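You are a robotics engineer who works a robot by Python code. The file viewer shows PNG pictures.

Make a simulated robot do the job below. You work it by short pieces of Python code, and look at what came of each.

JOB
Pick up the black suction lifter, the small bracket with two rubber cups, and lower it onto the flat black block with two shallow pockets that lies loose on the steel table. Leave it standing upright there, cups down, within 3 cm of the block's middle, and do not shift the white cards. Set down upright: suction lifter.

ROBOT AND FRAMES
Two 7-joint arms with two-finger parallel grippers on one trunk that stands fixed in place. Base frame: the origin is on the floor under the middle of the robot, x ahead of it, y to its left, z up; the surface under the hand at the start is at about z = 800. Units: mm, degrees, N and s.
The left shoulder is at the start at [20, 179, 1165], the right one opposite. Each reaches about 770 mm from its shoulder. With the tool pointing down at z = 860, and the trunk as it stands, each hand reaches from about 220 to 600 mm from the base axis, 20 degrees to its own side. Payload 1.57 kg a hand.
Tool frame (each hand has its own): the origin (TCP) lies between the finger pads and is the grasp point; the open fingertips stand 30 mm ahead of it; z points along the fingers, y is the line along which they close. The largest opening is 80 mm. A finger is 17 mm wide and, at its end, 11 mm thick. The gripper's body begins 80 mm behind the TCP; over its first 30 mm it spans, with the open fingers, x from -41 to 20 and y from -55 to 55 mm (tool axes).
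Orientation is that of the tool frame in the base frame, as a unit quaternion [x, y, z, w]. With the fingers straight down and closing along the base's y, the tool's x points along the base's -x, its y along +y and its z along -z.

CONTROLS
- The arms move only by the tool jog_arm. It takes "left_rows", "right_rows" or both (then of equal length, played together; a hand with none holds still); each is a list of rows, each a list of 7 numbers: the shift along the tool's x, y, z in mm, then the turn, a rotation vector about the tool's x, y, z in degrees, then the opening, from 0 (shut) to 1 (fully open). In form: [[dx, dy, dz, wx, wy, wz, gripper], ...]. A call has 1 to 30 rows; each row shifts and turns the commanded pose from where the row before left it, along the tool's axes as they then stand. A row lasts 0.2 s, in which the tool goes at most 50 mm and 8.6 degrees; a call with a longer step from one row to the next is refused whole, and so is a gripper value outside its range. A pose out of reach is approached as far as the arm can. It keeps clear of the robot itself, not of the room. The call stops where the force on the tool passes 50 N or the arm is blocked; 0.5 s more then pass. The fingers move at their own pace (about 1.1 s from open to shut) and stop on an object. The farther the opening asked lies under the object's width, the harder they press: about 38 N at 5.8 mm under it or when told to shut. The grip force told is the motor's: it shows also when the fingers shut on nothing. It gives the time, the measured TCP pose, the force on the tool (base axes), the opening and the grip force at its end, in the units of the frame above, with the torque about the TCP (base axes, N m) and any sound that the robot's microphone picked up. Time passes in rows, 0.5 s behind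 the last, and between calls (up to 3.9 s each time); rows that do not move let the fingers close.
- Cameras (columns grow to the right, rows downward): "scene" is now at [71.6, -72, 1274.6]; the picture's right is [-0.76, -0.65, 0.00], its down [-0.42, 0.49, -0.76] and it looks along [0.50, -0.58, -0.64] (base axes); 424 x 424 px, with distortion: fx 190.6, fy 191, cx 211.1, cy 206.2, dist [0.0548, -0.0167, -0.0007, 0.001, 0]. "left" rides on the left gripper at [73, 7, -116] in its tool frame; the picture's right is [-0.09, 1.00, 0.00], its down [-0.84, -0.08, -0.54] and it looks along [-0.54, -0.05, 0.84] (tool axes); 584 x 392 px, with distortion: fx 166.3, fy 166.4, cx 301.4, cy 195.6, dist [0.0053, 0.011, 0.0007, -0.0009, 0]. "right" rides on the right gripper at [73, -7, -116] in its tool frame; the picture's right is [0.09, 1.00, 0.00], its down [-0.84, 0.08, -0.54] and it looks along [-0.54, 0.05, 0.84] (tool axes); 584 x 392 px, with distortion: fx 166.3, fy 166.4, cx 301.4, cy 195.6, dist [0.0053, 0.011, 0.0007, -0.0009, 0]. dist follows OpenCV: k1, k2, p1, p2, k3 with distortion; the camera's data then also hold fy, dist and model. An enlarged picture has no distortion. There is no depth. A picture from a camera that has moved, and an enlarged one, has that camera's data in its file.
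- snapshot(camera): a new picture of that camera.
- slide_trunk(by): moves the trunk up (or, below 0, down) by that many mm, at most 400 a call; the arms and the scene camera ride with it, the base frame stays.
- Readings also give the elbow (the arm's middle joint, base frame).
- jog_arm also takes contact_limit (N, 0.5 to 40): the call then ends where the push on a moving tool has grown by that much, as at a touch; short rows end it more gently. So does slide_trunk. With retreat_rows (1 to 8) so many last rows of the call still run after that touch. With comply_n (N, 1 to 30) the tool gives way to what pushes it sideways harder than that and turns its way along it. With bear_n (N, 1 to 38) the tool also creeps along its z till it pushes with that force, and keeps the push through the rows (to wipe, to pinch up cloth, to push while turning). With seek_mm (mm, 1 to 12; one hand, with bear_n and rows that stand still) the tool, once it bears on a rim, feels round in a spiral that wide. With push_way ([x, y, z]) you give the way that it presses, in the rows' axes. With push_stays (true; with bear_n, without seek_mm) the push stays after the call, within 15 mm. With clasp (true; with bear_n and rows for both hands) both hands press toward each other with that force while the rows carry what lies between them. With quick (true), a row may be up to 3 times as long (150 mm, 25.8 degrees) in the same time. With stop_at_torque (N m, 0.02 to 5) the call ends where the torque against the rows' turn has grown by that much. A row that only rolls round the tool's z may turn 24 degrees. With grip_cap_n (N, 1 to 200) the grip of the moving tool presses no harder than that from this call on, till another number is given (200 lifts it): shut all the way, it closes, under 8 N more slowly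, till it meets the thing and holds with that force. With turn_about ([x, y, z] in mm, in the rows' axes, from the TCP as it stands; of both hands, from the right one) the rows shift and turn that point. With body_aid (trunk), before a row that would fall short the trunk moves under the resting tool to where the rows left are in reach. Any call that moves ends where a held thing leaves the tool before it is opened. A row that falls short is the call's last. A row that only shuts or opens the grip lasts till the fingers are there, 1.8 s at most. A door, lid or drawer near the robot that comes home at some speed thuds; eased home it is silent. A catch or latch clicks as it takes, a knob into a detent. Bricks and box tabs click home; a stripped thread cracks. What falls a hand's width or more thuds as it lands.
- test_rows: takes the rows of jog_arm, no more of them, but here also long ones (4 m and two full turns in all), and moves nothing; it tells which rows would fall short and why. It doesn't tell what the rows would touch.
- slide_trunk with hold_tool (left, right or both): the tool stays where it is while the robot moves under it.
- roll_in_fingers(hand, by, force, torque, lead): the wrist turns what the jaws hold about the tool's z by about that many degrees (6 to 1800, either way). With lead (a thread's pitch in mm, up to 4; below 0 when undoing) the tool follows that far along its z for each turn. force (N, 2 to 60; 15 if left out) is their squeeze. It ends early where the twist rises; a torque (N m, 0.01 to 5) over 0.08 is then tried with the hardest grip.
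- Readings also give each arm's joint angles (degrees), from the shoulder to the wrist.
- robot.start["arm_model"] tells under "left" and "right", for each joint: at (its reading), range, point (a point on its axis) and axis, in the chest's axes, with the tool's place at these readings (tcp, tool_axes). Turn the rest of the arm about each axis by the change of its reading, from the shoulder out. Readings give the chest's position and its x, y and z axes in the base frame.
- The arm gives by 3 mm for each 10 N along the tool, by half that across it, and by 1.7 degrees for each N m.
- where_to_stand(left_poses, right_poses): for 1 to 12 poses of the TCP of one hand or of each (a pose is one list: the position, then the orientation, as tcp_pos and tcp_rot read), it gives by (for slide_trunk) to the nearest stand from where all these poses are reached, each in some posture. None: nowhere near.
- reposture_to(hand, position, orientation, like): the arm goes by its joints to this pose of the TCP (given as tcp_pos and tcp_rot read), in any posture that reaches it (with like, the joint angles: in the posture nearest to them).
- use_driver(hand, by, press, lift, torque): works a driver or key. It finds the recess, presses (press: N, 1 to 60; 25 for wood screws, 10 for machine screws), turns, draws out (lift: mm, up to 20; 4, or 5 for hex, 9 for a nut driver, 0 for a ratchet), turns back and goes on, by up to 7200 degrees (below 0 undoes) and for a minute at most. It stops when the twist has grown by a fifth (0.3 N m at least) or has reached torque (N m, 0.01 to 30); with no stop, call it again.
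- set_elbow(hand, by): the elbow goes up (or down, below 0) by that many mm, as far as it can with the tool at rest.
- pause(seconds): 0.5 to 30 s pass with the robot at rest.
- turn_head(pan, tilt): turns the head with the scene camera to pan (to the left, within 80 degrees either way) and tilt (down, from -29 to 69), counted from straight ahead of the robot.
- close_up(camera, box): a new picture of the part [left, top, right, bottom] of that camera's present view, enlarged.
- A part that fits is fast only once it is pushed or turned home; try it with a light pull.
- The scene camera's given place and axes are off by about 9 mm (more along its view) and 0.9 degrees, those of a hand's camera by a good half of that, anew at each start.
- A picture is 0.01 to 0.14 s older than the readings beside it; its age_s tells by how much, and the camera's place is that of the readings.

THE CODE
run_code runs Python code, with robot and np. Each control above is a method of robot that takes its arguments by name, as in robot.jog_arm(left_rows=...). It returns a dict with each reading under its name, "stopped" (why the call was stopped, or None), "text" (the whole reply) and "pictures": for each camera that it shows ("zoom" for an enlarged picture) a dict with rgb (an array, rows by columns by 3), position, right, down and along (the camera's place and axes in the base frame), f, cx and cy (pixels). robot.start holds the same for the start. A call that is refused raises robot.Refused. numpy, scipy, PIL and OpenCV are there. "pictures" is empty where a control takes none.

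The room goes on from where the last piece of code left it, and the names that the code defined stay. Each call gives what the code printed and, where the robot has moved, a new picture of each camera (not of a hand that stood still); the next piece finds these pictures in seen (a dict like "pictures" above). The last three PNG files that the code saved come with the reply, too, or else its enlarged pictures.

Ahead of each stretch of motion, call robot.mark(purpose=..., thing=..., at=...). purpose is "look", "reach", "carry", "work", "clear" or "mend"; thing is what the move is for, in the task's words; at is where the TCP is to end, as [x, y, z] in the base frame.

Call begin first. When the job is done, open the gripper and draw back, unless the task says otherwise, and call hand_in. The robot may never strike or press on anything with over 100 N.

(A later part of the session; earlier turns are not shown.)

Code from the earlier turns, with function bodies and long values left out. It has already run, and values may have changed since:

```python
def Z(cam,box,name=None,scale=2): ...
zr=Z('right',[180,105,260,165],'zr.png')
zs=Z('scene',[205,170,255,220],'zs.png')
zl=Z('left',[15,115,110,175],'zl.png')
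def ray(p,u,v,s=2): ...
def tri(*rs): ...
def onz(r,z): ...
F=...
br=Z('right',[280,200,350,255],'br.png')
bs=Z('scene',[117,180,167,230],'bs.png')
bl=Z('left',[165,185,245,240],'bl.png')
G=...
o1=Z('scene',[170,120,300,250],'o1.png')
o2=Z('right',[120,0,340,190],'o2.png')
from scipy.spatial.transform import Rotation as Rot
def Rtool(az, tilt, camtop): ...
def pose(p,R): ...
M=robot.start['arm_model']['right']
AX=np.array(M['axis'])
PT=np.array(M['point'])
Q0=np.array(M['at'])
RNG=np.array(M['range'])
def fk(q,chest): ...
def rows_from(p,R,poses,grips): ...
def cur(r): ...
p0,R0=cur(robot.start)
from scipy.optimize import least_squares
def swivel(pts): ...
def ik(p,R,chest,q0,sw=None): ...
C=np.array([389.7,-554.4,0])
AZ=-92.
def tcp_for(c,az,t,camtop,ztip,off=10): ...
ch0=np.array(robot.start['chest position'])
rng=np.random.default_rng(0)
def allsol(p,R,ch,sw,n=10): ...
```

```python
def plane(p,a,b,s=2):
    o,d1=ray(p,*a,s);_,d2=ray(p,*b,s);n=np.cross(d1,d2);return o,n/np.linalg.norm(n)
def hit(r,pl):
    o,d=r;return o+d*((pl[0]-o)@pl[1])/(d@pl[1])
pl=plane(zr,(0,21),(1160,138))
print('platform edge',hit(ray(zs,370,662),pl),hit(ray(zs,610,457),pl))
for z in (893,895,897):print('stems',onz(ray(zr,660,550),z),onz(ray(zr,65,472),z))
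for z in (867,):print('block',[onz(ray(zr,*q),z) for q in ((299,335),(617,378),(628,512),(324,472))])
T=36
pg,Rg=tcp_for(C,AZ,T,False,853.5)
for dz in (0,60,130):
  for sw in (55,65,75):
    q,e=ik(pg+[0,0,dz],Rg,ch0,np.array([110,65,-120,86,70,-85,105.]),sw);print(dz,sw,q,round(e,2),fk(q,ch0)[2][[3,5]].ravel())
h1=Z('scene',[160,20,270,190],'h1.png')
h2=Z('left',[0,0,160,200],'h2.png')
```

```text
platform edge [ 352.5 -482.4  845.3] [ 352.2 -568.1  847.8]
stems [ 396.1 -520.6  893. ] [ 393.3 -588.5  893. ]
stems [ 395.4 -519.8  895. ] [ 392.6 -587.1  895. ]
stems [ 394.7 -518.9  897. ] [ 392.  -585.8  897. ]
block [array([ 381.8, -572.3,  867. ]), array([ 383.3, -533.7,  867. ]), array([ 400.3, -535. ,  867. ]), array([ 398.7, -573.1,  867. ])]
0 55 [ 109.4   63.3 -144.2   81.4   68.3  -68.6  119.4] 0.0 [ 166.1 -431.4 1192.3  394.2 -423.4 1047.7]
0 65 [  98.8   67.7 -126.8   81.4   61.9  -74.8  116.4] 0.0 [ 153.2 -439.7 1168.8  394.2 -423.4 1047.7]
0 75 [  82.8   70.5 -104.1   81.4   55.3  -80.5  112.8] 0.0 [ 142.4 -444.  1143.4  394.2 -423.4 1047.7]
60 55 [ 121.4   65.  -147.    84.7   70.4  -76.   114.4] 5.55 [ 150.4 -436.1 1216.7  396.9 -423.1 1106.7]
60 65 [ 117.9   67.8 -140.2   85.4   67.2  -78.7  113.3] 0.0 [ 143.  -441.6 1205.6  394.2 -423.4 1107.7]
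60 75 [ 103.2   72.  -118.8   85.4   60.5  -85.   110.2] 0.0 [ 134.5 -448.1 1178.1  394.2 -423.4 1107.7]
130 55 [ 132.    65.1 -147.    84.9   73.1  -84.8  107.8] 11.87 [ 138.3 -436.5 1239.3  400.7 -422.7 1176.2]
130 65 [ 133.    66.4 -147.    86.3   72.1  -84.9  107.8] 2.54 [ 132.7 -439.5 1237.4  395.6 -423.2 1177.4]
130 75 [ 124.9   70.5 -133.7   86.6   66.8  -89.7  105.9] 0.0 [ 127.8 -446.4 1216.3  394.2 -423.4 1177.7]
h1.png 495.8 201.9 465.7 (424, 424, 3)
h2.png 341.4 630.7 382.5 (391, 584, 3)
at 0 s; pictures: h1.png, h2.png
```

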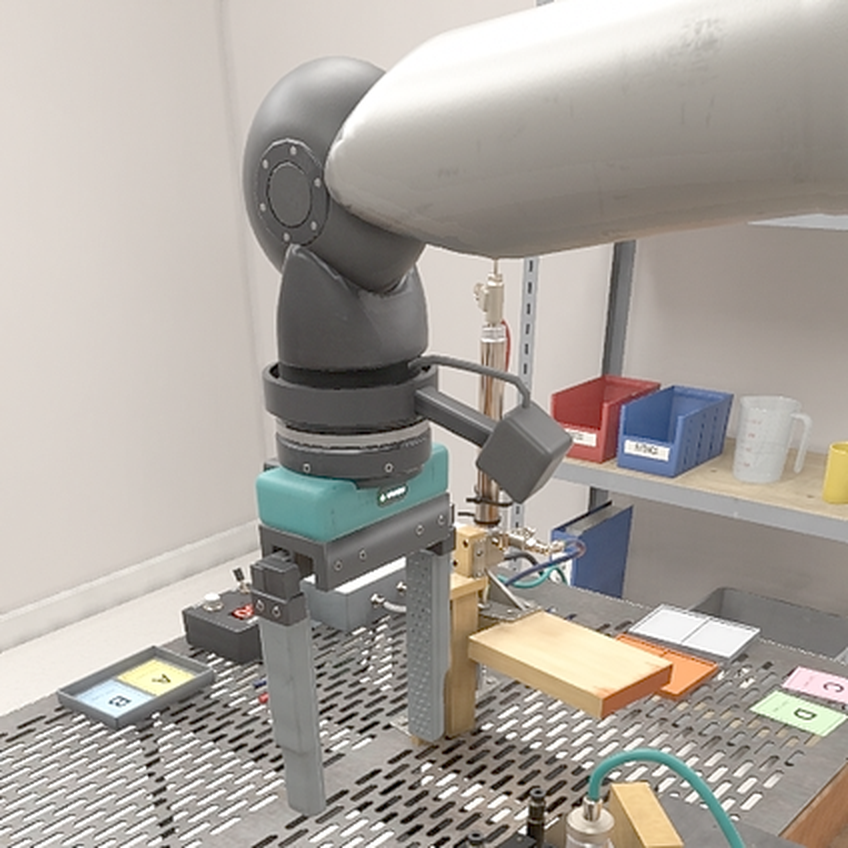

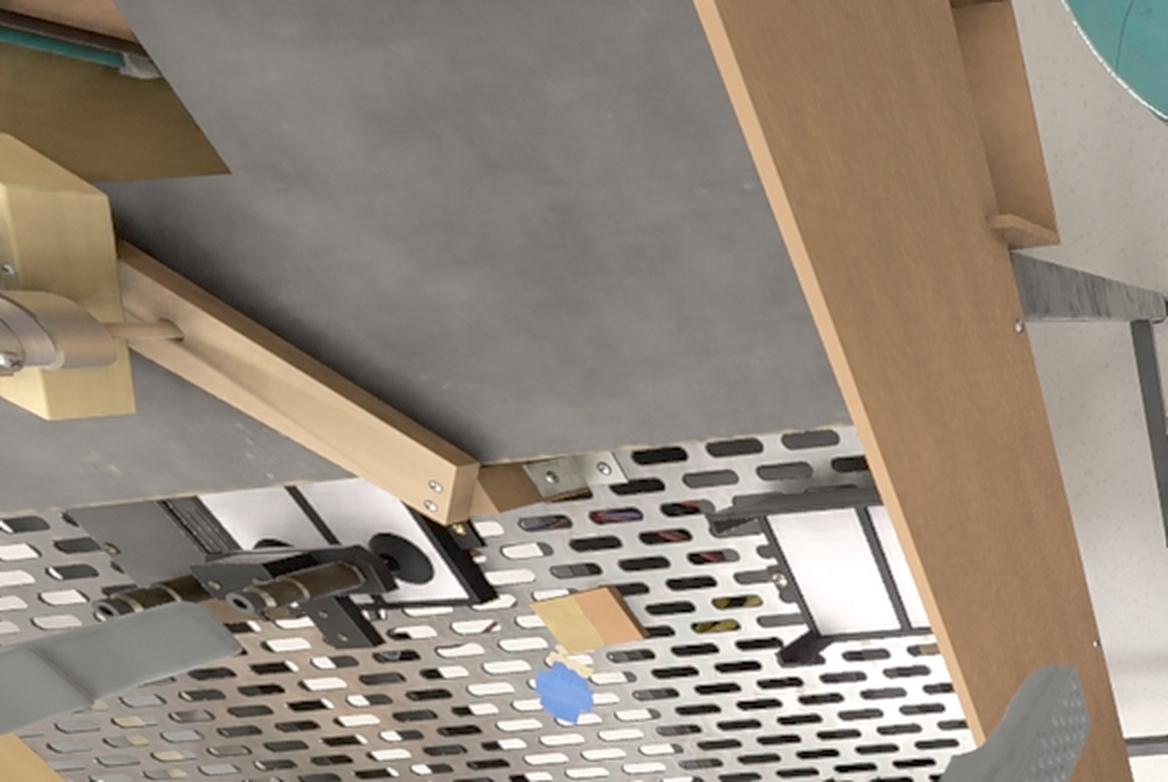

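```python
C=np.array([390.7,-553.8,0]);AZ=-92.3
pg,Rg=tcp_for(C,AZ,T,False,853.5)
ppre=pg+np.array([0,0,55])-30*Rg[:,2]
qpre,e=ik(ppre,Rg,ch0,np.array([110,65,-120,86,70,-85,105.]),72);print(pg,ppre,qpre,e)
hose=np.array([[287,-474,z] for z in range(900,1011,10)]+[[278,-480,1022],[262,-490,1027],[240,-505,1015]],float)
def segd(a,b,P):
    t=np.clip((P-a)@(b-a)/((b-a)@(b-a)),0,1);return np.linalg.norm(a+t[:,None]*(b-a)-P,axis=1).min()
def report(q,ch):
    p,R,pts=fk(q,ch);cam=p+R@[80,-7,-128]
    L=(hose-p)@R;body=np.linalg.norm(L-np.clip(L,[-45,-58,-180],[45,58,-80]),axis=1).min()
    print(p,'z',R[:,2].round(2),'cam',cam,'elb',pts[3],'d fore/body/cam',round(segd(pts[3],pts[5],hose)),round(body),round(np.linalg.norm(hose-cam,axis=1).min()))
for s in np.linspace(0,1,11):report(Q0+s*(qpre-Q0),ch0)
for sw in (60,75,90):report(ik(pg,Rg,ch0,qpre,sw)[0],ch0)
```

```text
[ 391.  -546.2  877.8] [ 391.7 -528.6  957. ] [ 114.2   69.7 -129.7   88.7   64.7  -86.3  113.3] 2.588146462053721e-05
[ 381.1 -403.5 1034. ] z [ 0.  0. -1.] cam [ 301.1 -410.6 1162. ] elb [ 114.7 -431.3 1279.8] d fore/body/cam 243 110 158
[ 348.3 -465.2 1029.8] z [ 0.  -0.1 -1. ] cam [ 268.6 -441.3 1156. ] elb [  78.  -445.5 1271.6] d fore/body/cam 224 89 138
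[ 315.2 -506.4 1010.5] z [-0.  -0.1 -1. ] cam [ 244.5 -460.  1135.8] elb [  49.6 -456.7 1252.5] d fore/body/cam 198 63 114
[ 290.4 -527.5  980. ] z [-0.  -0.1 -1. ] cam [ 233.1 -466.7 1105.9] elb [  32.5 -464.7 1226.7] d fore/body/cam 167 31 87
[ 278.6 -531.7  945.2] z [-0.1 -0.1 -1. ] cam [ 235.6 -462.1 1072.2] elb [  28.1 -469.4 1198.9] d fore/body/cam 134 0 59
[ 280.6 -524.5  913.6] z [-0.1 -0.1 -1. ] cam [ 250.6 -448.1 1040.5] elb [  35.6 -470.9 1174.2] d fore/body/cam 103 0 45
[ 294.4 -512.6  891.4] z [-0.1 -0.1 -1. ] cam [ 274.7 -428.2 1015.2] elb [  53.  -469.5 1156.7] d fore/body/cam 82 0 48
[ 316.3 -502.6  882.5] z [-0.1 -0.2 -1. ] cam [ 303.7 -406.9  998.8] elb [  76.4 -465.6 1149.7] d fore/body/cam 80 0 69
[ 342.6 -500.   889.4] z [-0.1 -0.3 -1. ] cam [ 334.2 -389.7  992.4] elb [ 101.6 -459.8 1154.6] d fore/body/cam 93 4 97
[ 369.3 -508.3  913.8] z [-0.1 -0.4 -0.9] cam [ 363.7 -382.2  996.9] elb [ 124.  -452.5 1171.6] d fore/body/cam 117 30 120
[ 391.7 -528.6  957. ] z [-0.  -0.6 -0.8] cam [ 390.3 -388.4 1013.6] elb [ 139.1 -444.3 1198.9] d fore/body/cam 147 49 134
[ 391.  -546.2  877.8] z [-0.  -0.6 -0.8] cam [ 389.6 -406.   934.3] elb [ 160.9 -435.2 1180.5] d fore/body/cam 96 49 123
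[ 391.  -546.2  877.8] z [-0.  -0.6 -0.8] cam [ 389.6 -406.   934.3] elb [ 144.  -443.3 1143.2] d fore/body/cam 82 49 123
[ 391.  -546.2  877.8] z [-0.  -0.6 -0.8] cam [ 389.6 -406.   934.3] elb [ 132.1 -442.1 1103.2] d fore/body/cam 70 49 123
at 0 s; pictures: none, as the robot has not moved
```

```python
from scipy.optimize import minimize
obs=np.vstack([hose,[[299,-513,977],[284,-529,977],[250,-500,977],[220,-515,990]]])
def clear(q,ch):
    p,R,pts=fk(q,ch);L=(obs-p)@R
    body=np.linalg.norm(L-np.clip(L,[-45,-58,-230],[45,58,-80]),axis=1).min()
    fing=np.linalg.norm(L-np.clip(L,[-10,-55,-80],[10,55,30]),axis=1).min()
    cam=np.linalg.norm(L-[80,-7,-128],axis=1).min()-28
    return min(body,fing,cam,segd(pts[3],pts[5],obs)-48),p,R,pts
SS=np.linspace(0,1,11)
def cost(q):
    o=[clear(Q0+s*(q-Q0),ch0) for s in SS]
    P=np.array([a[1] for a in o]+[ppre]);W=np.array([a[3][5] for a in o]+[ppre-210*Rg[:,2]]);Cm=np.array([a[1]+a[2]@[80,0,-128] for a in o]+[ppre+Rg@[80,0,-128]])
    ln=lambda P:np.linalg.norm(np.diff(P,axis=0),axis=1).sum()
    c=ln(P)+0.4*ln(W)+0.4*ln(Cm)
    c+=sum(max(0,65-a[0])**2 for a in o)
    c+=max(0,q[1]-74)**2*5+max(0,-135-q[2])**2*5+max(0,abs(q[5])-104)**2*5+max(0,q[0]-155)**2*5+max(0,q[3]-130)**2*5
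    return c
print('start clearance',clear(Q0,ch0)[0])
best=[]
for x0 in ([130,70,-120,95,65,-85,60],[100,70,-70,100,70,-80,90]):
    s=minimize(cost,np.array(x0,float),method='L-BFGS-B',options=dict(maxiter=60));best.append((s.fun,s.x));print(s.fun,s.x)
qm=min(best,key=lambda a:a[0])[1]
for s in SS:
    c,p,R,pts=clear(Q0+s*(qm-Q0),ch0);print(round(c),p,R[:,2],R[:,0],pts[3],pts[5])
```

```text
start clearance 85.54345286241954
371.18383998873895 [-11.6  74.3  33.2 105.9  85.5 -75.4  70. ]
378.4227911127046 [ -7.5  74.3  29.9 112.4  68.3 -86.7  18.9]
86 [ 381.1 -403.5 1034. ] [ 0.  0. -1.] [-1. -0.  0.] [ 114.7 -431.3 1279.8] [ 381.1 -403.6 1244. ]
81 [ 381.6 -407.5 1032.6] [ 0.1  0.  -1. ] [-1.   0.1 -0.1] [ 102.2 -441.4 1265.7] [ 369.9 -413.  1242.2]
78 [ 382.7 -410.7 1031.5] [ 0.1  0.1 -1. ] [-1.   0.2 -0.1] [  90.3 -450.1 1250.4] [ 358.8 -421.4 1239.9]
74 [ 384.5 -413.3 1030.8] [ 0.2  0.1 -1. ] [-0.9  0.3 -0.1] [  79.2 -457.2 1233.9] [ 347.9 -428.8 1237. ]
71 [ 386.8 -415.4 1030.5] [ 0.2  0.1 -1. ] [-0.9  0.4 -0.2] [  68.9 -462.9 1216.4] [ 337.2 -435.4 1233.5]
69 [ 389.5 -416.9 1030.6] [ 0.3  0.1 -0.9] [-0.8  0.5 -0.2] [  59.7 -467.  1198. ] [ 326.8 -441.2 1229.6]
67 [ 392.7 -418.1 1031.4] [ 0.4  0.1 -0.9] [-0.8  0.6 -0.2] [  51.6 -469.4 1178.8] [ 316.8 -446.1 1225.2]
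65 [ 396.1 -419.1 1032.7] [ 0.4  0.1 -0.9] [-0.7  0.7 -0.2] [  44.6 -470.3 1159.1] [ 307.  -450.2 1220.3]
65 [ 399.7 -419.8 1034.6] [ 0.5  0.2 -0.9] [-0.6  0.8 -0.2] [  38.9 -469.6 1139. ] [ 297.7 -453.5 1215.1]
65 [ 403.4 -420.4 1037.2] [ 0.5  0.2 -0.8] [-0.5  0.8 -0.2] [  34.4 -467.2 1118.6] [ 288.7 -456.  1209.4]
65 [ 407.1 -421.  1040.2] [ 0.6  0.2 -0.8] [-0.4  0.9 -0.1] [  31.3 -463.3 1098.2] [ 280.2 -457.8 1203.4]
at 0 s; pictures: none, as the robot has not moved
```

```python
best=[]
for q1min in (60,85,105):
  def cost2(q): return cost(q)+max(0,q1min-q[0])**2*5
  for x0 in ([130,70,-120,95,65,-85,60],[100,70,-70,100,70,-80,90]):
    s=minimize(cost2,np.array(x0,float),method='L-BFGS-B',options=dict(maxiter=50));best.append((s.fun,s.x))
    c,p,R,pts=clear(s.x,ch0);print(q1min,round(s.fun),s.x,p,R[:,2],R[:,0],pts[3],round(swivel(pts)))
qm=min(best[2:4],key=lambda a:a[0])[1]
for s in SS:
    c,p,R,pts=clear(Q0+s*(qm-Q0),ch0);print(round(c),p,R[:,2],R[:,0],pts[3],pts[5])
```

```text
60 650 [ 59.4  74.7 -31.9  77.7  69.9 -95.6  48.3] [ 424.6 -525.9 1053.2] [ 0.3 -0.1 -0.9] [-0.5  0.8 -0.3] [ 111.9 -455.6 1139.8] 118
60 651 [ 59.4  74.6 -32.   77.1  68.6 -96.   57. ] [ 421.5 -532.9 1051.2] [ 0.3 -0.1 -0.9] [-0.4  0.9 -0.3] [ 112.  -455.6 1139.7] 118
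85 791 [ 84.4  75.1 -62.6  65.   78.6 -88.3  51.7] [ 438.1 -552.  1056.4] [ 0.3 -0.1 -0.9] [-0.4  0.9 -0.2] [ 121.1 -453.6 1168.9] 110
85 791 [ 84.4  75.  -62.   65.6  78.8 -88.8  47.3] [ 438.6 -548.3 1059.2] [ 0.4 -0.1 -0.9] [-0.5  0.8 -0.2] [ 121.1 -453.6 1169.2] 110
105 909 [104.4  75.4 -84.1  62.9  85.9 -82.7  42. ] [ 451.6 -555.  1091.3] [ 0.4 -0.1 -0.9] [-0.5  0.8 -0.3] [ 117.5 -453.6 1193.3] 106
105 909 [104.4  75.5 -83.8  62.4  86.4 -83.6  40.8] [ 448.7 -554.9 1091.5] [ 0.4 -0.1 -0.9] [-0.5  0.8 -0.3] [ 117.3 -453.6 1193.5] 106
86 [ 381.1 -403.5 1034. ] [ 0.  0. -1.] [-1. -0.  0.] [ 114.7 -431.3 1279.8] [ 381.1 -403.6 1244. ]
70 [ 370.4 -454.7 1052. ] [ 0.1 -0.  -1. ] [-1.   0.2 -0.1] [  84.6 -443.  1273.9] [ 354.4 -449.  1261.3]
67 [ 356.3 -496.7 1059.7] [ 0.1 -0.  -1. ] [-0.9  0.3 -0.1] [  60.  -452.8 1260.4] [ 327.8 -488.2 1267.6]
65 [ 343.7 -528.8 1058. ] [ 0.2 -0.  -1. ] [-0.9  0.5 -0.2] [  42.7 -460.5 1241.6] [ 305.3 -520.2 1264.3]
64 [ 336.5 -550.9 1049.3] [ 0.2 -0.  -1. ] [-0.8  0.6 -0.2] [  33.9 -466.  1220. ] [ 290.3 -544.2 1254. ]
65 [ 337.2 -563.7 1037.3] [ 0.2 -0.  -1. ] [-0.7  0.7 -0.2] [  33.8 -469.2 1198.3] [ 284.8 -559.9 1240.7]
69 [ 346.5 -568.6 1026.4] [ 0.3 -0.  -1. ] [-0.6  0.7 -0.2] [  41.8 -470.3 1179.3] [ 289.1 -567.6 1228.3]
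74 [ 363.7 -567.2 1020.3] [ 0.3  0.  -1. ] [-0.6  0.8 -0.2] [  56.7 -469.2 1165.3] [ 302.1 -567.7 1221. ]
79 [ 386.7 -562.  1022.3] [ 0.3 -0.  -1. ] [-0.5  0.8 -0.2] [  76.5 -465.9 1158.3] [ 321.3 -561.1 1221.9]
97 [ 412.7 -555.  1034.8] [ 0.3 -0.  -0.9] [-0.5  0.8 -0.2] [  98.9 -460.7 1159.4] [ 343.4 -549.  1233. ]
120 [ 438.6 -548.3 1059.2] [ 0.4 -0.1 -0.9] [-0.5  0.8 -0.2] [ 121.1 -453.6 1169.2] [ 364.8 -532.7 1255.2]
at 0 s; pictures: none, as the robot has not moved
```

```python
q1min=70
s=minimize(cost2,np.array([70,74.7,-45,73,70,-94,65.]),method='L-BFGS-B',options=dict(maxiter=40));qm=s.x
c,pm,Rm,pts=clear(qm,ch0);sw0=swivel(pts);print(qm,pm,Rm,sw0,np.degrees(Rot.from_matrix(Rm.T@Rg).magnitude()))
for d in (-20,-10,0,10,20):
    q,e=ik(pm,Rm,ch0,qm,sw0+d)
    o=[clear(Q0+s*(q-Q0),ch0) for s in np.linspace(0,1,21)]
    print(d,q,round(e,1),round(min(a[0] for a in o)),round(min(a[1][2] for a in o)))
print(robot.where_to_stand(right_poses=[pose(pm,Rm)])['text'])
```

```text
[ 69.4  74.8 -43.3  72.3  73.  -94.3  49.3] [ 427.6 -534.7 1054.9] [[-0.5  0.8  0.3]
 [ 0.8  0.5 -0.1]
 [-0.3  0.2 -0.9]] 115.45079736894827 45.56278944175972
-20 [ 117.2   78.  -106.4   72.3   88.8  -82.3   51.2] 0.0 32 990
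-10 [ 89.8  77.9 -71.3  72.3  80.9 -88.4  50.7] 0.0 51 1016
0 [ 69.4  74.8 -43.3  72.3  73.  -94.3  49.3] 0.0 64 1030
10 [  58.9   70.1  -24.9   72.3   64.8 -100.    47.1] 0.0 71 1034
20 [  54.2   64.7  -12.4   72.3   56.2 -105.3   44. ] 0.0 75 1034
by: 100.0
at 0 s; pictures: scene
```

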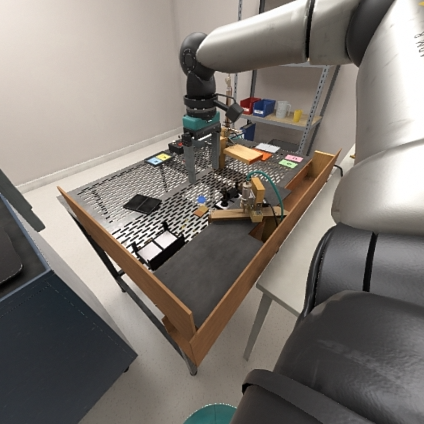

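```python
robot.mark(purpose='reach',thing='black suction lifter',at=[float(v) for v in pg])
r=robot.reposture_to(hand='right',position=[float(v) for v in pm],orientation=[float(v) for v in Rot.from_matrix(Rm).as_quat()],like=[float(v) for v in qm])
print(r['text'])
```

```text
time: 3.8
left_tcp_pos: [400.4, -22.7, 1097.0]
left_tcp_rot: [0.0, 1.0, 0.0, -0.001]
left_contact_force: [-0.1, -0.4, 0.0]
left_ft_torque: [0.0, -0.01, 0.02]
left_gripper_width: 80.1
left_finger_force: 0.0
left_joint angles: [105.6, 13.5, -83.3, 84.3, -75.6, 101.5, -106.8]
left_elbow: [298.9, 219.1, 1243.3]
right_tcp_pos: [428.3, -534.7, 1054.9]
right_tcp_rot: [0.474, 0.865, 0.036, 0.163]
right_contact_force: [-0.2, -0.4, 0.3]
right_ft_torque: [0.03, 0.02, -0.02]
right_gripper_width: 80.0
right_finger_force: 0.1
right_joint angles: [67.7, 73.6, -40.0, 71.6, 71.4, -95.6, 48.5]
right_elbow: [119.1, -456.0, 1147.8]
trunk travel left (down, up): [-219.0, 351.0]
chest position: [0.8, 0.6, 1165.8]
chest axes: [[1.0, 0.0, 0.0001], [0.0, 1.0, -0.0001], [-0.0001, 0.0001, 1.0]]
head pan, tilt: [-49.4, 40.1]
at 4 s; pictures: scene, right
```

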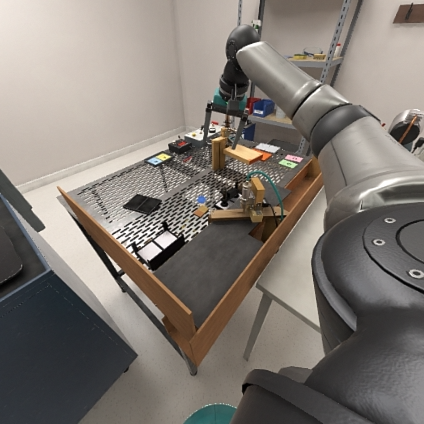

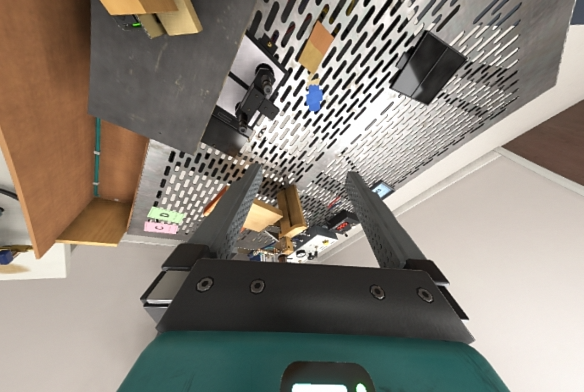

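```python
zr2=Z('right',[205,55,315,135],'zr2.png')
br2=Z('right',[370,25,490,110],'br2.png')
from scipy.spatial.transform import Slerp
def interp(p,R,p2,R2,n,ease=True):
    sl=Slerp([0,1],Rot.from_matrix([R,R2]));s=np.linspace(0,1,n+1)[1:]
    if ease:s=0.5*s+0.5*(3*s**2-2*s**3)
    return [(p+(p2-p)*a,sl(min(a,1)).as_matrix()) for a in s]
p,R=cur(r)
path=interp(p,R,ppre,Rg,8)+interp(ppre,Rg,pg,Rg,4)
print(robot.test_rows(right_rows=rows_from(p,R,path,[.5]*30))['text'])
pp,Rp=tcp_for([645,-336],19,T,False,845+100)
path2=path+[(pg+[0,0,60],Rg)]+interp(pg+[0,0,60],Rg,pp+[0,0,40],Rp,15,False)+[(pp,Rp)]
print(robot.test_rows(right_rows=rows_from(p,R,path2,[.5]*30))['text'])
```

```text
zr2.png 822.3 495.2 689.4 (391, 584, 3)
br2.png 774.4 -292.3 779.3 (391, 584, 3)
every row is in reach
every row is in reach
at 4 s; pictures: scene, zr2.png, br2.png
```

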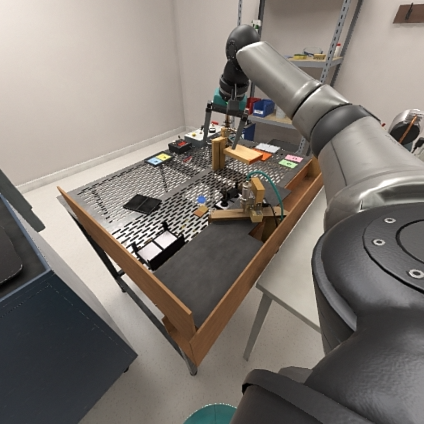

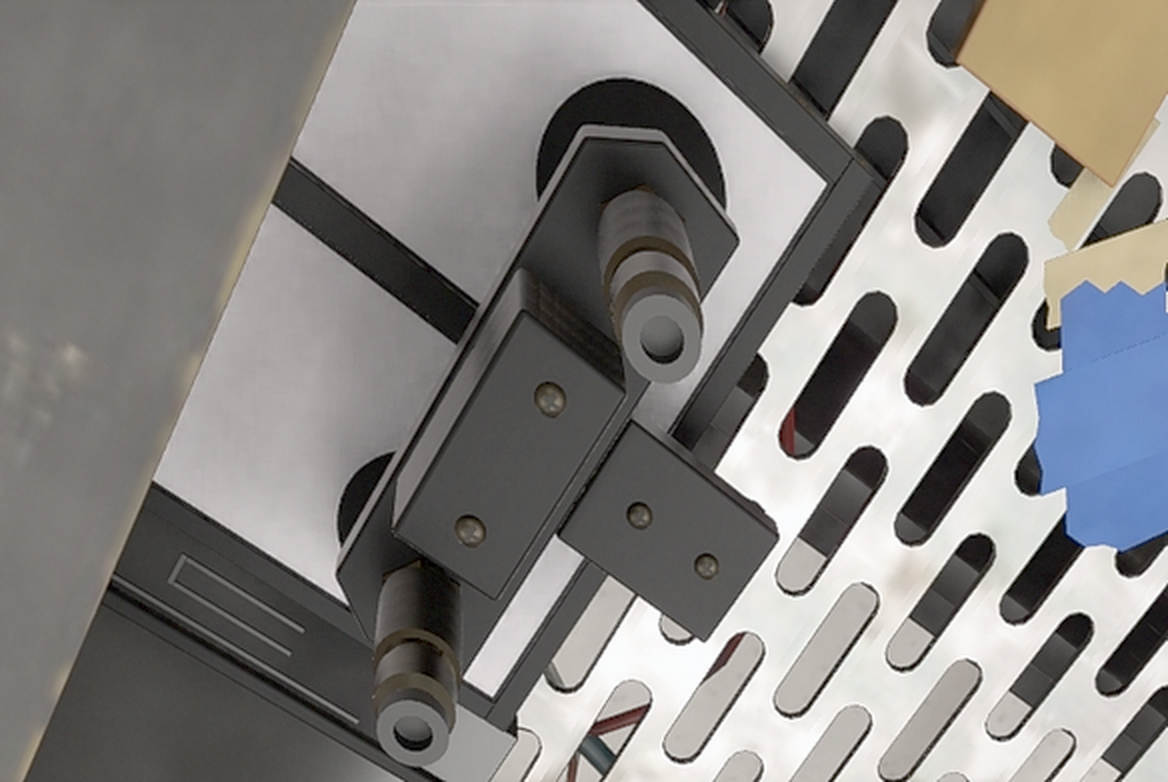

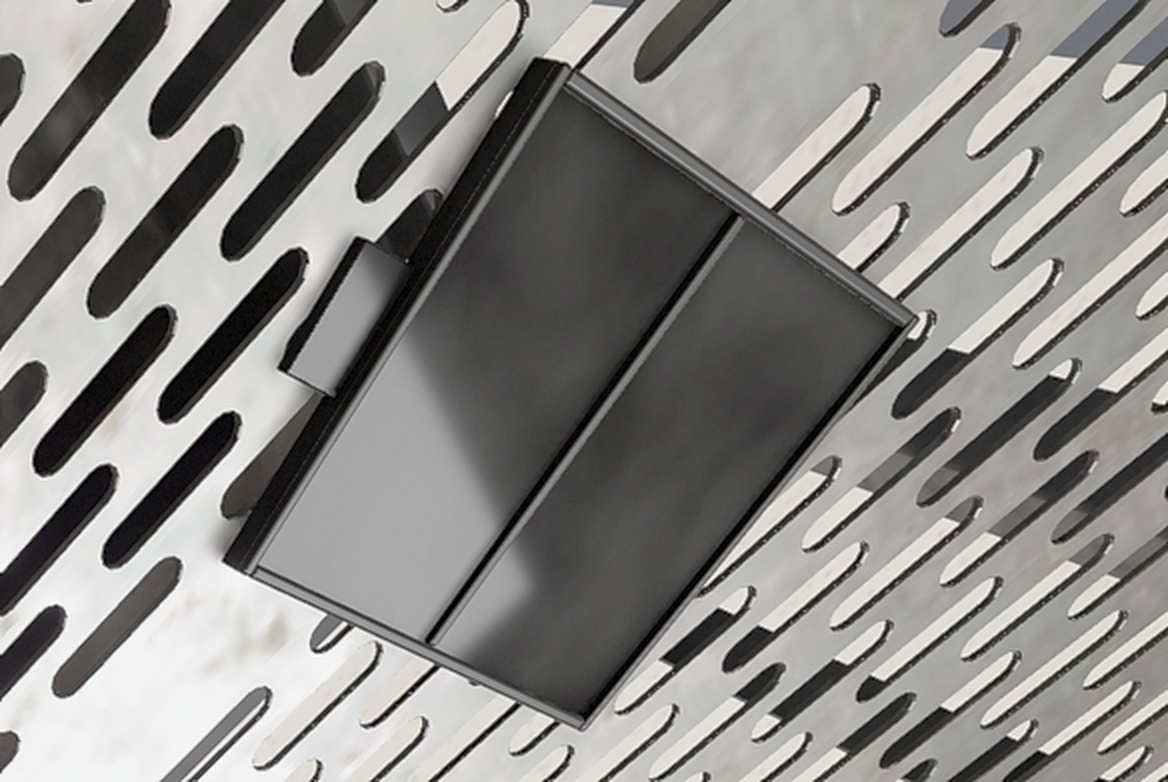

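```python
OB=[]
def add(name,cam,pic,uv,s=2):OB.append((name,cam,pic,((uv[0]+.5)/s-.5,(uv[1]+.5)/s-.5)))
for k,v in F.items():
    for cam,pic,q in zip(('right','scene','left'),(zr,zs,zl),v):
        if q and not (cam=='scene' and k in('tabend-','c++')):add(k,cam,pic,q)
for k,v in G.items():
    for cam,pic,q in zip(('right','scene','left'),(br,bs,bl),v):
        if q:add(k,cam,pic,q)
for k,q in {'stem+':(661,338),'stem-':(412,733),'scr+':(549,398),'scr-':(469,530),'c--':(393,533),'c-+':(526,310),'c++':(626,397),'c+-':(495,599),'tab1':(638,515),'tab2':(706,566),'card':(826,182),'blockbase-+':(521,267),'tabend+':(778,537),'tabend-':(705,641)}.items():add(k,'right',zr2,q)
for k,q in {'n-':(248,573),'n+':(570,66),'f+':(917,318),'f-':(583,729),'mid-':(434,645),'mid+':(743,217),'tab-':(287,372),'tab+':(367,241)}.items():add(k,'right',br2,q)
CAMS=['right','scene','left']
def corr(pic,e):
    B=np.column_stack([pic['right'],pic['down'],pic['along']]);U,_,V=np.linalg.svd(B);B=U@V
    o=pic['position']+B@e[:3];B=B@Rot.from_rotvec(np.radians(e[3:])).as_matrix()
    d=dict(pic);d.update(position=o,right=B[:,0],down=B[:,1],along=B[:,2]);return d
def proj(pic,P):
    d=P-pic['position'];z=d@pic['along'];return np.array([pic['cx']+pic['f']*(d@pic['right'])/z,pic['cy']+pic['f']*(d@pic['down'])/z])
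def BA():
    names=sorted({o[0] for o in OB});names=[n for n in names if sum(o[0]==n for o in OB)>1]
    X0=np.array([tri(*[ray(o[2],*o[3],1) for o in OB if o[0]==n])[0] for n in names])
    sig=np.array([3,3,3,.35,.35,.35,5,5,8,.55,.55,.55,3,3,3,.35,.35,.35])
    def f(x):
        E=x[:18].reshape(3,6);X=x[18:].reshape(-1,3);res=[];cache={}
        for n,c,pic,uv in OB:
            if n not in names:continue
            if id(pic) not in cache:cache[id(pic)]=corr(pic,E[CAMS.index(c)])
            res+=list((proj(cache[id(pic)],X[names.index(n)])-uv)/pic['f']/0.0015)
        return np.r_[res,x[:18]/sig]
    s=least_squares(f,np.r_[np.zeros(18),X0.ravel()],loss='soft_l1')
    print('rms',np.sqrt(np.mean(s.fun**2)));return dict(zip(CAMS,s.x[:18].reshape(3,6))),dict(zip(names,s.x[18:].reshape(-1,3)))
E,X=BA();print(E)
for k in X:print(k,X[k])
```

```text
rms 0.3632619130165165
{'right': array([-3.2,  2.5,  0.4,  0.2,  0.3, -0.2]), 'scene': array([-2.4, -1.6,  7.6, -0.1, -0.2,  0.8]), 'left': array([ 1.1,  2.5,  1. , -0.1,  0.2, -0.1])}
blockbase-+ [ 386.8 -538.3  841. ]
brass [ 387.1 -488.7  806.6]
c++ [ 405.1 -540.3  859.3]
c+- [ 402.7 -578.   862.1]
c-+ [ 387.2 -538.4  861.6]
c-- [ 385.6 -577.8  861.5]
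card [ 424.4 -503.3  813.9]
f+ [ 688.4 -277.9  809.2]
f- [ 715.8 -356.5  810. ]
mid+ [ 634.8 -299.7  809.9]
mid- [ 660.8 -373.6  810.6]
n+ [ 580.8 -316.1  809.4]
n- [ 608.5 -394.9  810.3]
scr+ [ 395.3 -546.1  863.4]
scr- [ 394.6 -570.2  863.1]
stem+ [ 399.3 -524.   889.8]
stem- [ 396.7 -592.5  890.5]
tab+ [ 577.1 -350.6  805.1]
tab- [ 584.4 -370.7  804.9]
tab1 [ 419.9 -559.2  841. ]
tab2 [ 433.9 -559.7  841.1]
tabend+ [ 441.9 -548.6  839.9]
tabend- [ 441.1 -571.5  840. ]
at 4 s; pictures: none, as the robot has not moved
```

```python
C=np.array([394.5,-558.,0]);AZ=-92.3
pg,Rg=tcp_for(C,AZ,T,False,849.5)
ppre=pg+np.array([0,0,42])-15*Rg[:,2]
p,R=cur(r)
path=interp(p,R,ppre,Rg,9)
rows=rows_from(p,R,path,[.5]*9)
print(np.abs(np.array(rows)).max(0), robot.test_rows(right_rows=rows)['text'])
robot.mark(purpose='reach',thing='black suction lifter',at=[float(v) for v in pg])
r=robot.jog_arm(right_rows=rows)
def show(r):print('\n'.join(l for l in r['text'].split('\n') if not l.startswith(('left','chest ax','head'))))
show(r);print(ppre)
zr3=Z('right',[240,90,370,200],'zr3.png')
zs3=Z('scene',[180,120,280,220],'zs3.png')
```

```text
[ 7.5  6.6 15.5  3.7  3.4  3.9  0.5] every row is in reach
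time: 6.1
right_tcp_pos: [396.9, -541.1, 929.9]
right_tcp_rot: [0.687, 0.657, -0.222, 0.214]
right_contact_force: [-0.4, 0.1, 0.0]
right_ft_torque: [0.02, 0.02, 0.01]
right_gripper_width: 40.1
right_finger_force: 0.0
right_joint angles: [51.9, 68.6, -51.6, 84.2, 41.4, -98.4, 100.5]
right_elbow: [126.3, -442.8, 1099.6]
right joints allow a turn about the tool's z of: [140.0, -280.0]
trunk travel left (down, up): [-219.0, 351.0]
chest position: [0.8, 0.5, 1165.8]
[ 395.2 -541.6  927.9]
zr3.png 593.7 278.8 375.7 (391, 584, 3)
zs3.png 813.1 132.3 363.8 (424, 424, 3)
at 6 s; pictures: scene, right, zr3.png, zs3.png
```

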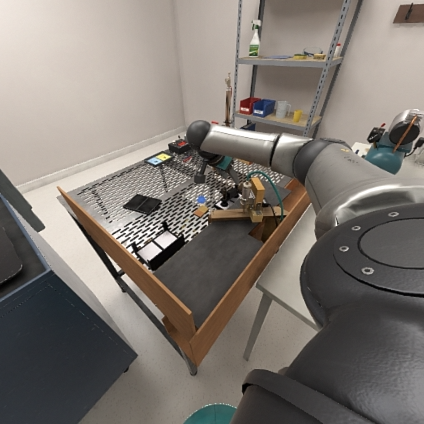

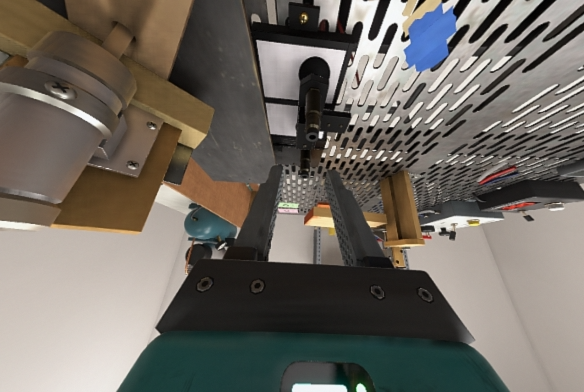

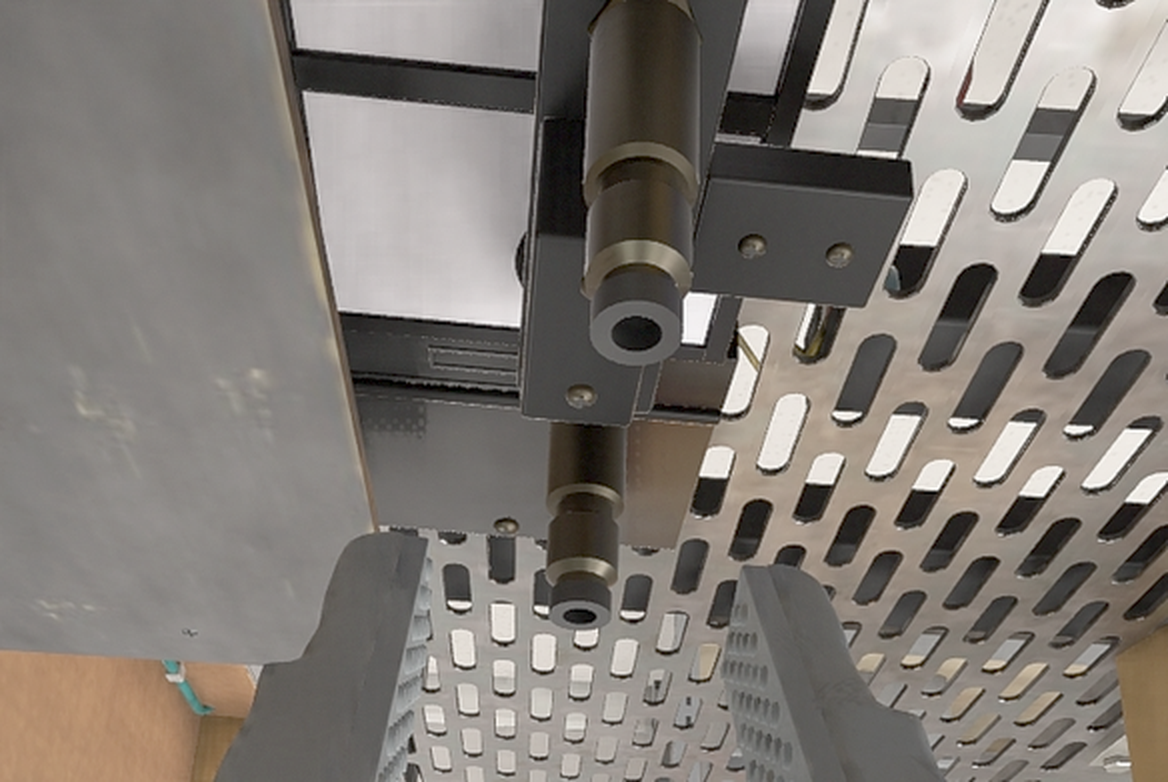

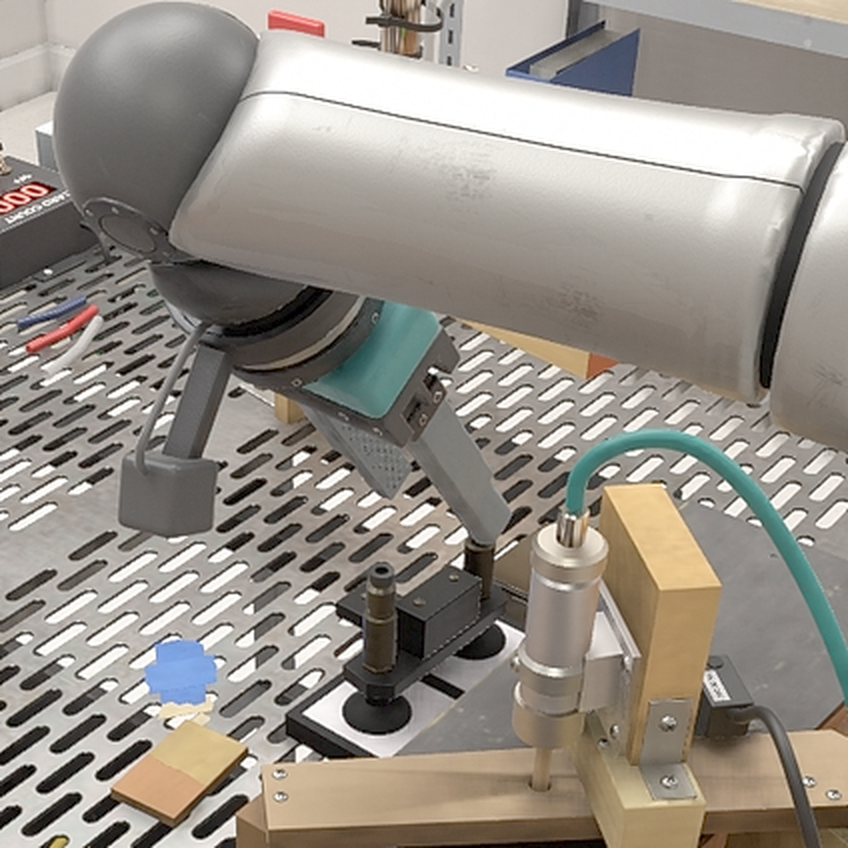

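```python
for k,q in {'stem+':(636,332),'stem-':(580,614),'scr-':(581,395),'c--':(523,416),'c-+':(536,234),'c+-':(631,424),'tab1':(752,246),'tab2':(839,255),'blockbase-+':(543,118),'tabend+':(913,196),'tabend-':(865,306)}.items():add(k,'right',zr3,q)
E,X=BA();print(E)
for k in X:print(k,X[k])
p,R=cur(r)
# finger tip inner corners, seen by the hand camera, in the tool frame
for nm,pc in (('nominal',zr3),('fitted',corr(zr3,E['right']))):
    print(nm,[R.T@(hit(ray(pc,*q),(p+30*R[:,2],R[:,2]))-p) for q in ((428,539),(742,565))])
c1=corr(o1,E['scene']);c2=corr(o2,E['right'])
curve=np.array([(509,395),(512,365),(530,345),(560,336),(600,340),(640,368),(680,425),(715,495)],float)
cs=np.vstack([np.linspace(a,b,20) for a,b in zip(curve[:-1],curve[1:])])
H=[]
for q in ((535,178),(490,150),(440,88),(380,0)):
    o=[tri(ray(c1,*a),ray(c2,*q)) for a in cs];b=min(o,key=lambda a:a[1][0]);print(b);H.append(b[0])
d=H[-1]-H[0];n=np.cross(d,[0,0,1]);n/=np.linalg.norm(n)
hs=np.array([hit(ray(c1,*a),(H[0],n)) for a in curve]);print(hs)
for ez in (1060,1080,1100,1130):print(ez,segd(np.array([132,-441,ez]),pg-210*Rg[:,2],hs))
zr4=Z('right',[250,0,380,110],'zr4.png')
```

```text
rms 0.444738120045726
{'right': array([-0.4,  4.1, -0.3,  0.3,  0. , -0.3]), 'scene': array([-3.2, -1.9,  3.2, -0.2, -0.2,  0.7]), 'left': array([ 5.1,  4.9, -1.5,  0.1,  0.3, -0.1])}
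blockbase-+ [ 387.7 -538.4  839.7]
brass [ 388.1 -488.4  805. ]
c++ [ 406.5 -540.6  857.8]
c+- [ 404.2 -578.8  860.6]
c-+ [ 388.1 -538.4  860.9]
c-- [ 386.6 -578.3  860.5]
card [ 425.8 -503.2  812.2]
f+ [ 693.1 -276.   806.1]
f- [ 720.9 -355.4  806.8]
mid+ [ 638.8 -298.   807.2]
mid- [ 665.  -372.7  807.8]
n+ [ 584.  -314.5  806.9]
n- [ 612.  -394.1  807.8]
scr+ [ 396.5 -546.3  862.3]
scr- [ 395.8 -570.7  861.7]
stem+ [ 400.8 -523.9  889.2]
stem- [ 398.1 -593.6  889. ]
tab+ [ 580.2 -349.4  802.7]
tab- [ 587.6 -369.6  802.4]
tab1 [ 421.3 -559.7  839.3]
tab2 [ 435.4 -560.2  839.4]
tabend+ [ 443.7 -549.   838.1]
tabend- [ 442.8 -572.2  838.2]
nominal [array([ 10.6, -19.8,  30. ]), array([10.8, 22. , 30. ])]
fitted [array([  7. , -20.3,  30. ]), array([ 7.5, 22.1, 30. ])]
(array([ 290.8, -474.9,  989.4]), [0.0, 0.0])
(array([ 289.7, -476.4, 1002.8]), [0.0, 0.0])
(array([ 284.5, -479.1, 1010.5]), [0.1, 0.1])
(array([ 277.3, -483.3, 1014.3]), [0.0, 0.0])
[[ 290.7 -474.9  985.5]
 [ 291.  -474.7 1000. ]
 [ 285.8 -478.  1009.9]
 [ 276.2 -484.  1014.8]
 [ 262.8 -492.4 1014.1]
 [ 247.8 -501.8 1002.5]
 [ 230.2 -512.8  976.5]
 [ 212.  -524.2  941.9]]
1060 60.6934476609813
1080 66.5659375640891
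1100 72.58248178508529
1130 81.37470137130445
zr4.png 616.0 241.4 707.2 (391, 584, 3)
at 6 s; pictures: zr4.png
```

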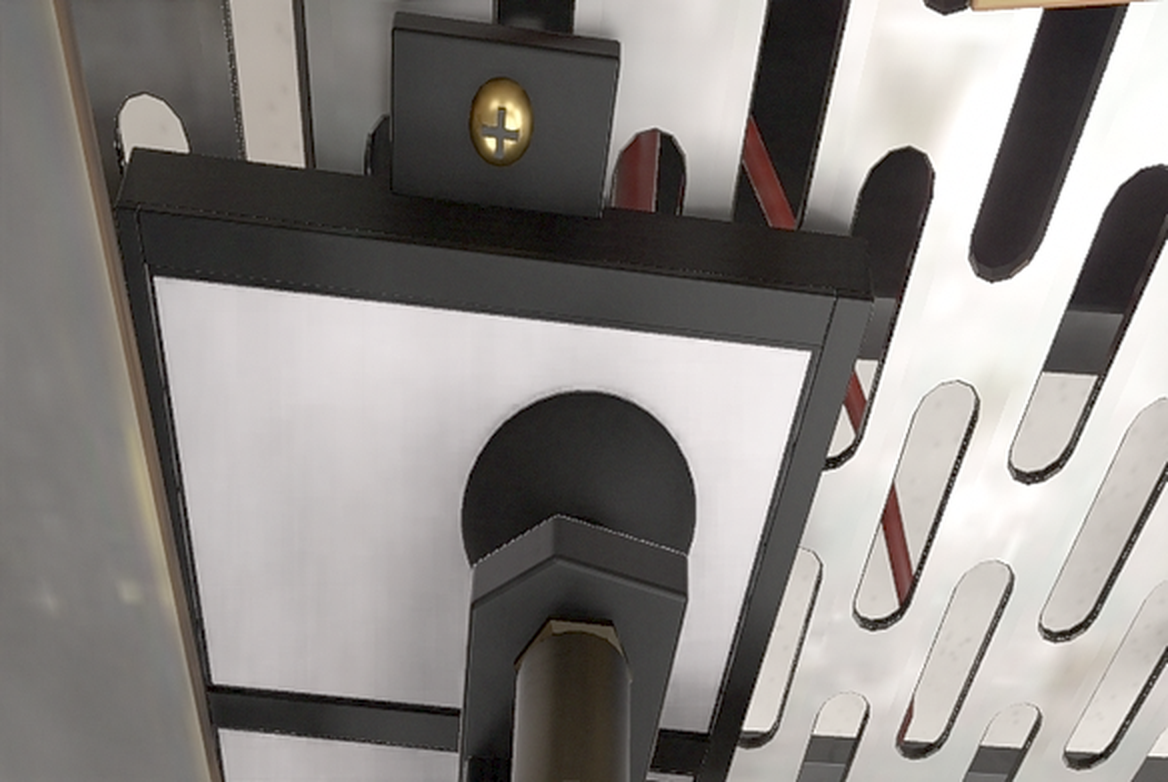

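```python
add('brass','right',zr4,(500,131));add('card','right',zr4,(811,351))
E,X=BA();print(E,{k:X[k] for k in('scr+','scr-','blockbase-+','card','brass')})
C=np.array([395.3,-558.5,0]);pg,Rg=tcp_for(C,AZ,T,False,848.)
qn=np.array(r['right_joint angles']);print(swivel(fk(qn,ch0)[2]),fk(qn,ch0)[0],fk(qn,ch0)[2][3])
for sw in (70,80,90,100,105):
    q,e=ik(pg,Rg,ch0,qn,sw);pts=fk(q,ch0)[2];print(sw,q,pts[3],segd(pts[4],pts[5],hs))
q,e=ik(pg,Rg,ch0,qn);print(q,fk(q,ch0)[2][3])
# forearm radius from its outline in the scene picture
pts=fk(qn,ch0)[2];a=pts[5]-pts[4];a/=np.linalg.norm(a)
for uv in ((500,70),(430,305),(700,105),(640,365)):
    o,d=ray(corr(zs3,E['scene']),*uv);n=np.cross(a,d);print(uv,(o-pts[4])@n/np.linalg.norm(n))
```

```text
rms 0.4494063203806647
{'right': array([-0.3,  4. ,  0.1,  0.3, -0. , -0.3]), 'scene': array([-3.3, -2. ,  3.4, -0.2, -0.2,  0.7]), 'left': array([ 5.4,  4.9, -1.4,  0.1,  0.3, -0.1])} {'scr+': array([ 396.5, -546.3,  862.2]), 'scr-': array([ 395.8, -570.7,  861.7]), 'blockbase-+': array([ 387.7, -538.4,  839.7]), 'card': array([ 425.8, -503.2,  811.8]), 'brass': array([ 387.9, -488.5,  804.9])}
100.18897748073869 [ 396.3 -541.2  929.2] [ 131.7 -441.8 1101.1]
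70 [  88.8   68.  -113.8   78.2   58.7  -76.8  113.7] [ 153.6 -439.2 1151.3] 85.59942998978374
80 [ 72.4  69.3 -90.6  78.2  51.8 -82.2 109.9] [ 144.1 -441.2 1126.2] 74.87053617371491
90 [ 55.9  68.2 -67.3  78.2  44.6 -87.  105.5] [ 136.9 -439.3 1100.4] 64.54455323118577
100 [ 43.1  64.9 -47.5  78.2  37.1 -91.3 100.6] [ 132.3 -433.5 1074.5] 55.948954687660674
105 [ 38.4  62.7 -39.3  78.2  33.2 -93.2  97.9] [ 131.  -429.2 1061.8] 52.8526478943524
[ 47.   66.2 -53.8  78.2  39.7 -89.9 102.3] [ 133.6 -436.  1083.3]
(500, 70) -32.866444281269956
(430, 305) 29.545454200728102
(700, 105) -33.36626497486477
(640, 365) 31.502266527384112
at 6 s; pictures: none, as the robot has not moved
```

```python
p,R=cur(r)
rows=rows_from(p,R,interp(p,R,pg,Rg,6,False),[.5]*6)
robot.mark(purpose='reach',thing='black suction lifter',at=[float(v) for v in pg])
r=robot.jog_arm(right_rows=rows,contact_limit=4)
show(r);print(pg)
zr5=Z('right',[230,90,380,220],'zr5.png')
zs5=Z('scene',[195,160,255,220],'zs5.png')
```

```text
time: 8.8
right_tcp_pos: [393.7, -550.8, 871.1]
right_tcp_rot: [0.687, 0.658, -0.221, 0.214]
right_contact_force: [0.3, -0.3, -0.4]
right_ft_torque: [0.03, -0.04, -0.01]
right_gripper_width: 40.1
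right_finger_force: 0.1
right_joint angles: [47.9, 66.9, -55.9, 78.7, 40.7, -89.1, 103.4]
right_elbow: [131.8, -437.8, 1087.0]
right joints allow a turn about the tool's z of: [140.0, -280.0]
trunk travel left (down, up): [-219.0, 351.0]
chest position: [0.9, 0.5, 1165.6]
[ 395.6 -550.9  872.3]
zr5.png 502.1 280.8 317.7 (391, 584, 3)
zs5.png 1350.9 113.9 325.9 (424, 424, 3)
at 9 s; pictures: scene, right, zr5.png, zs5.png
```

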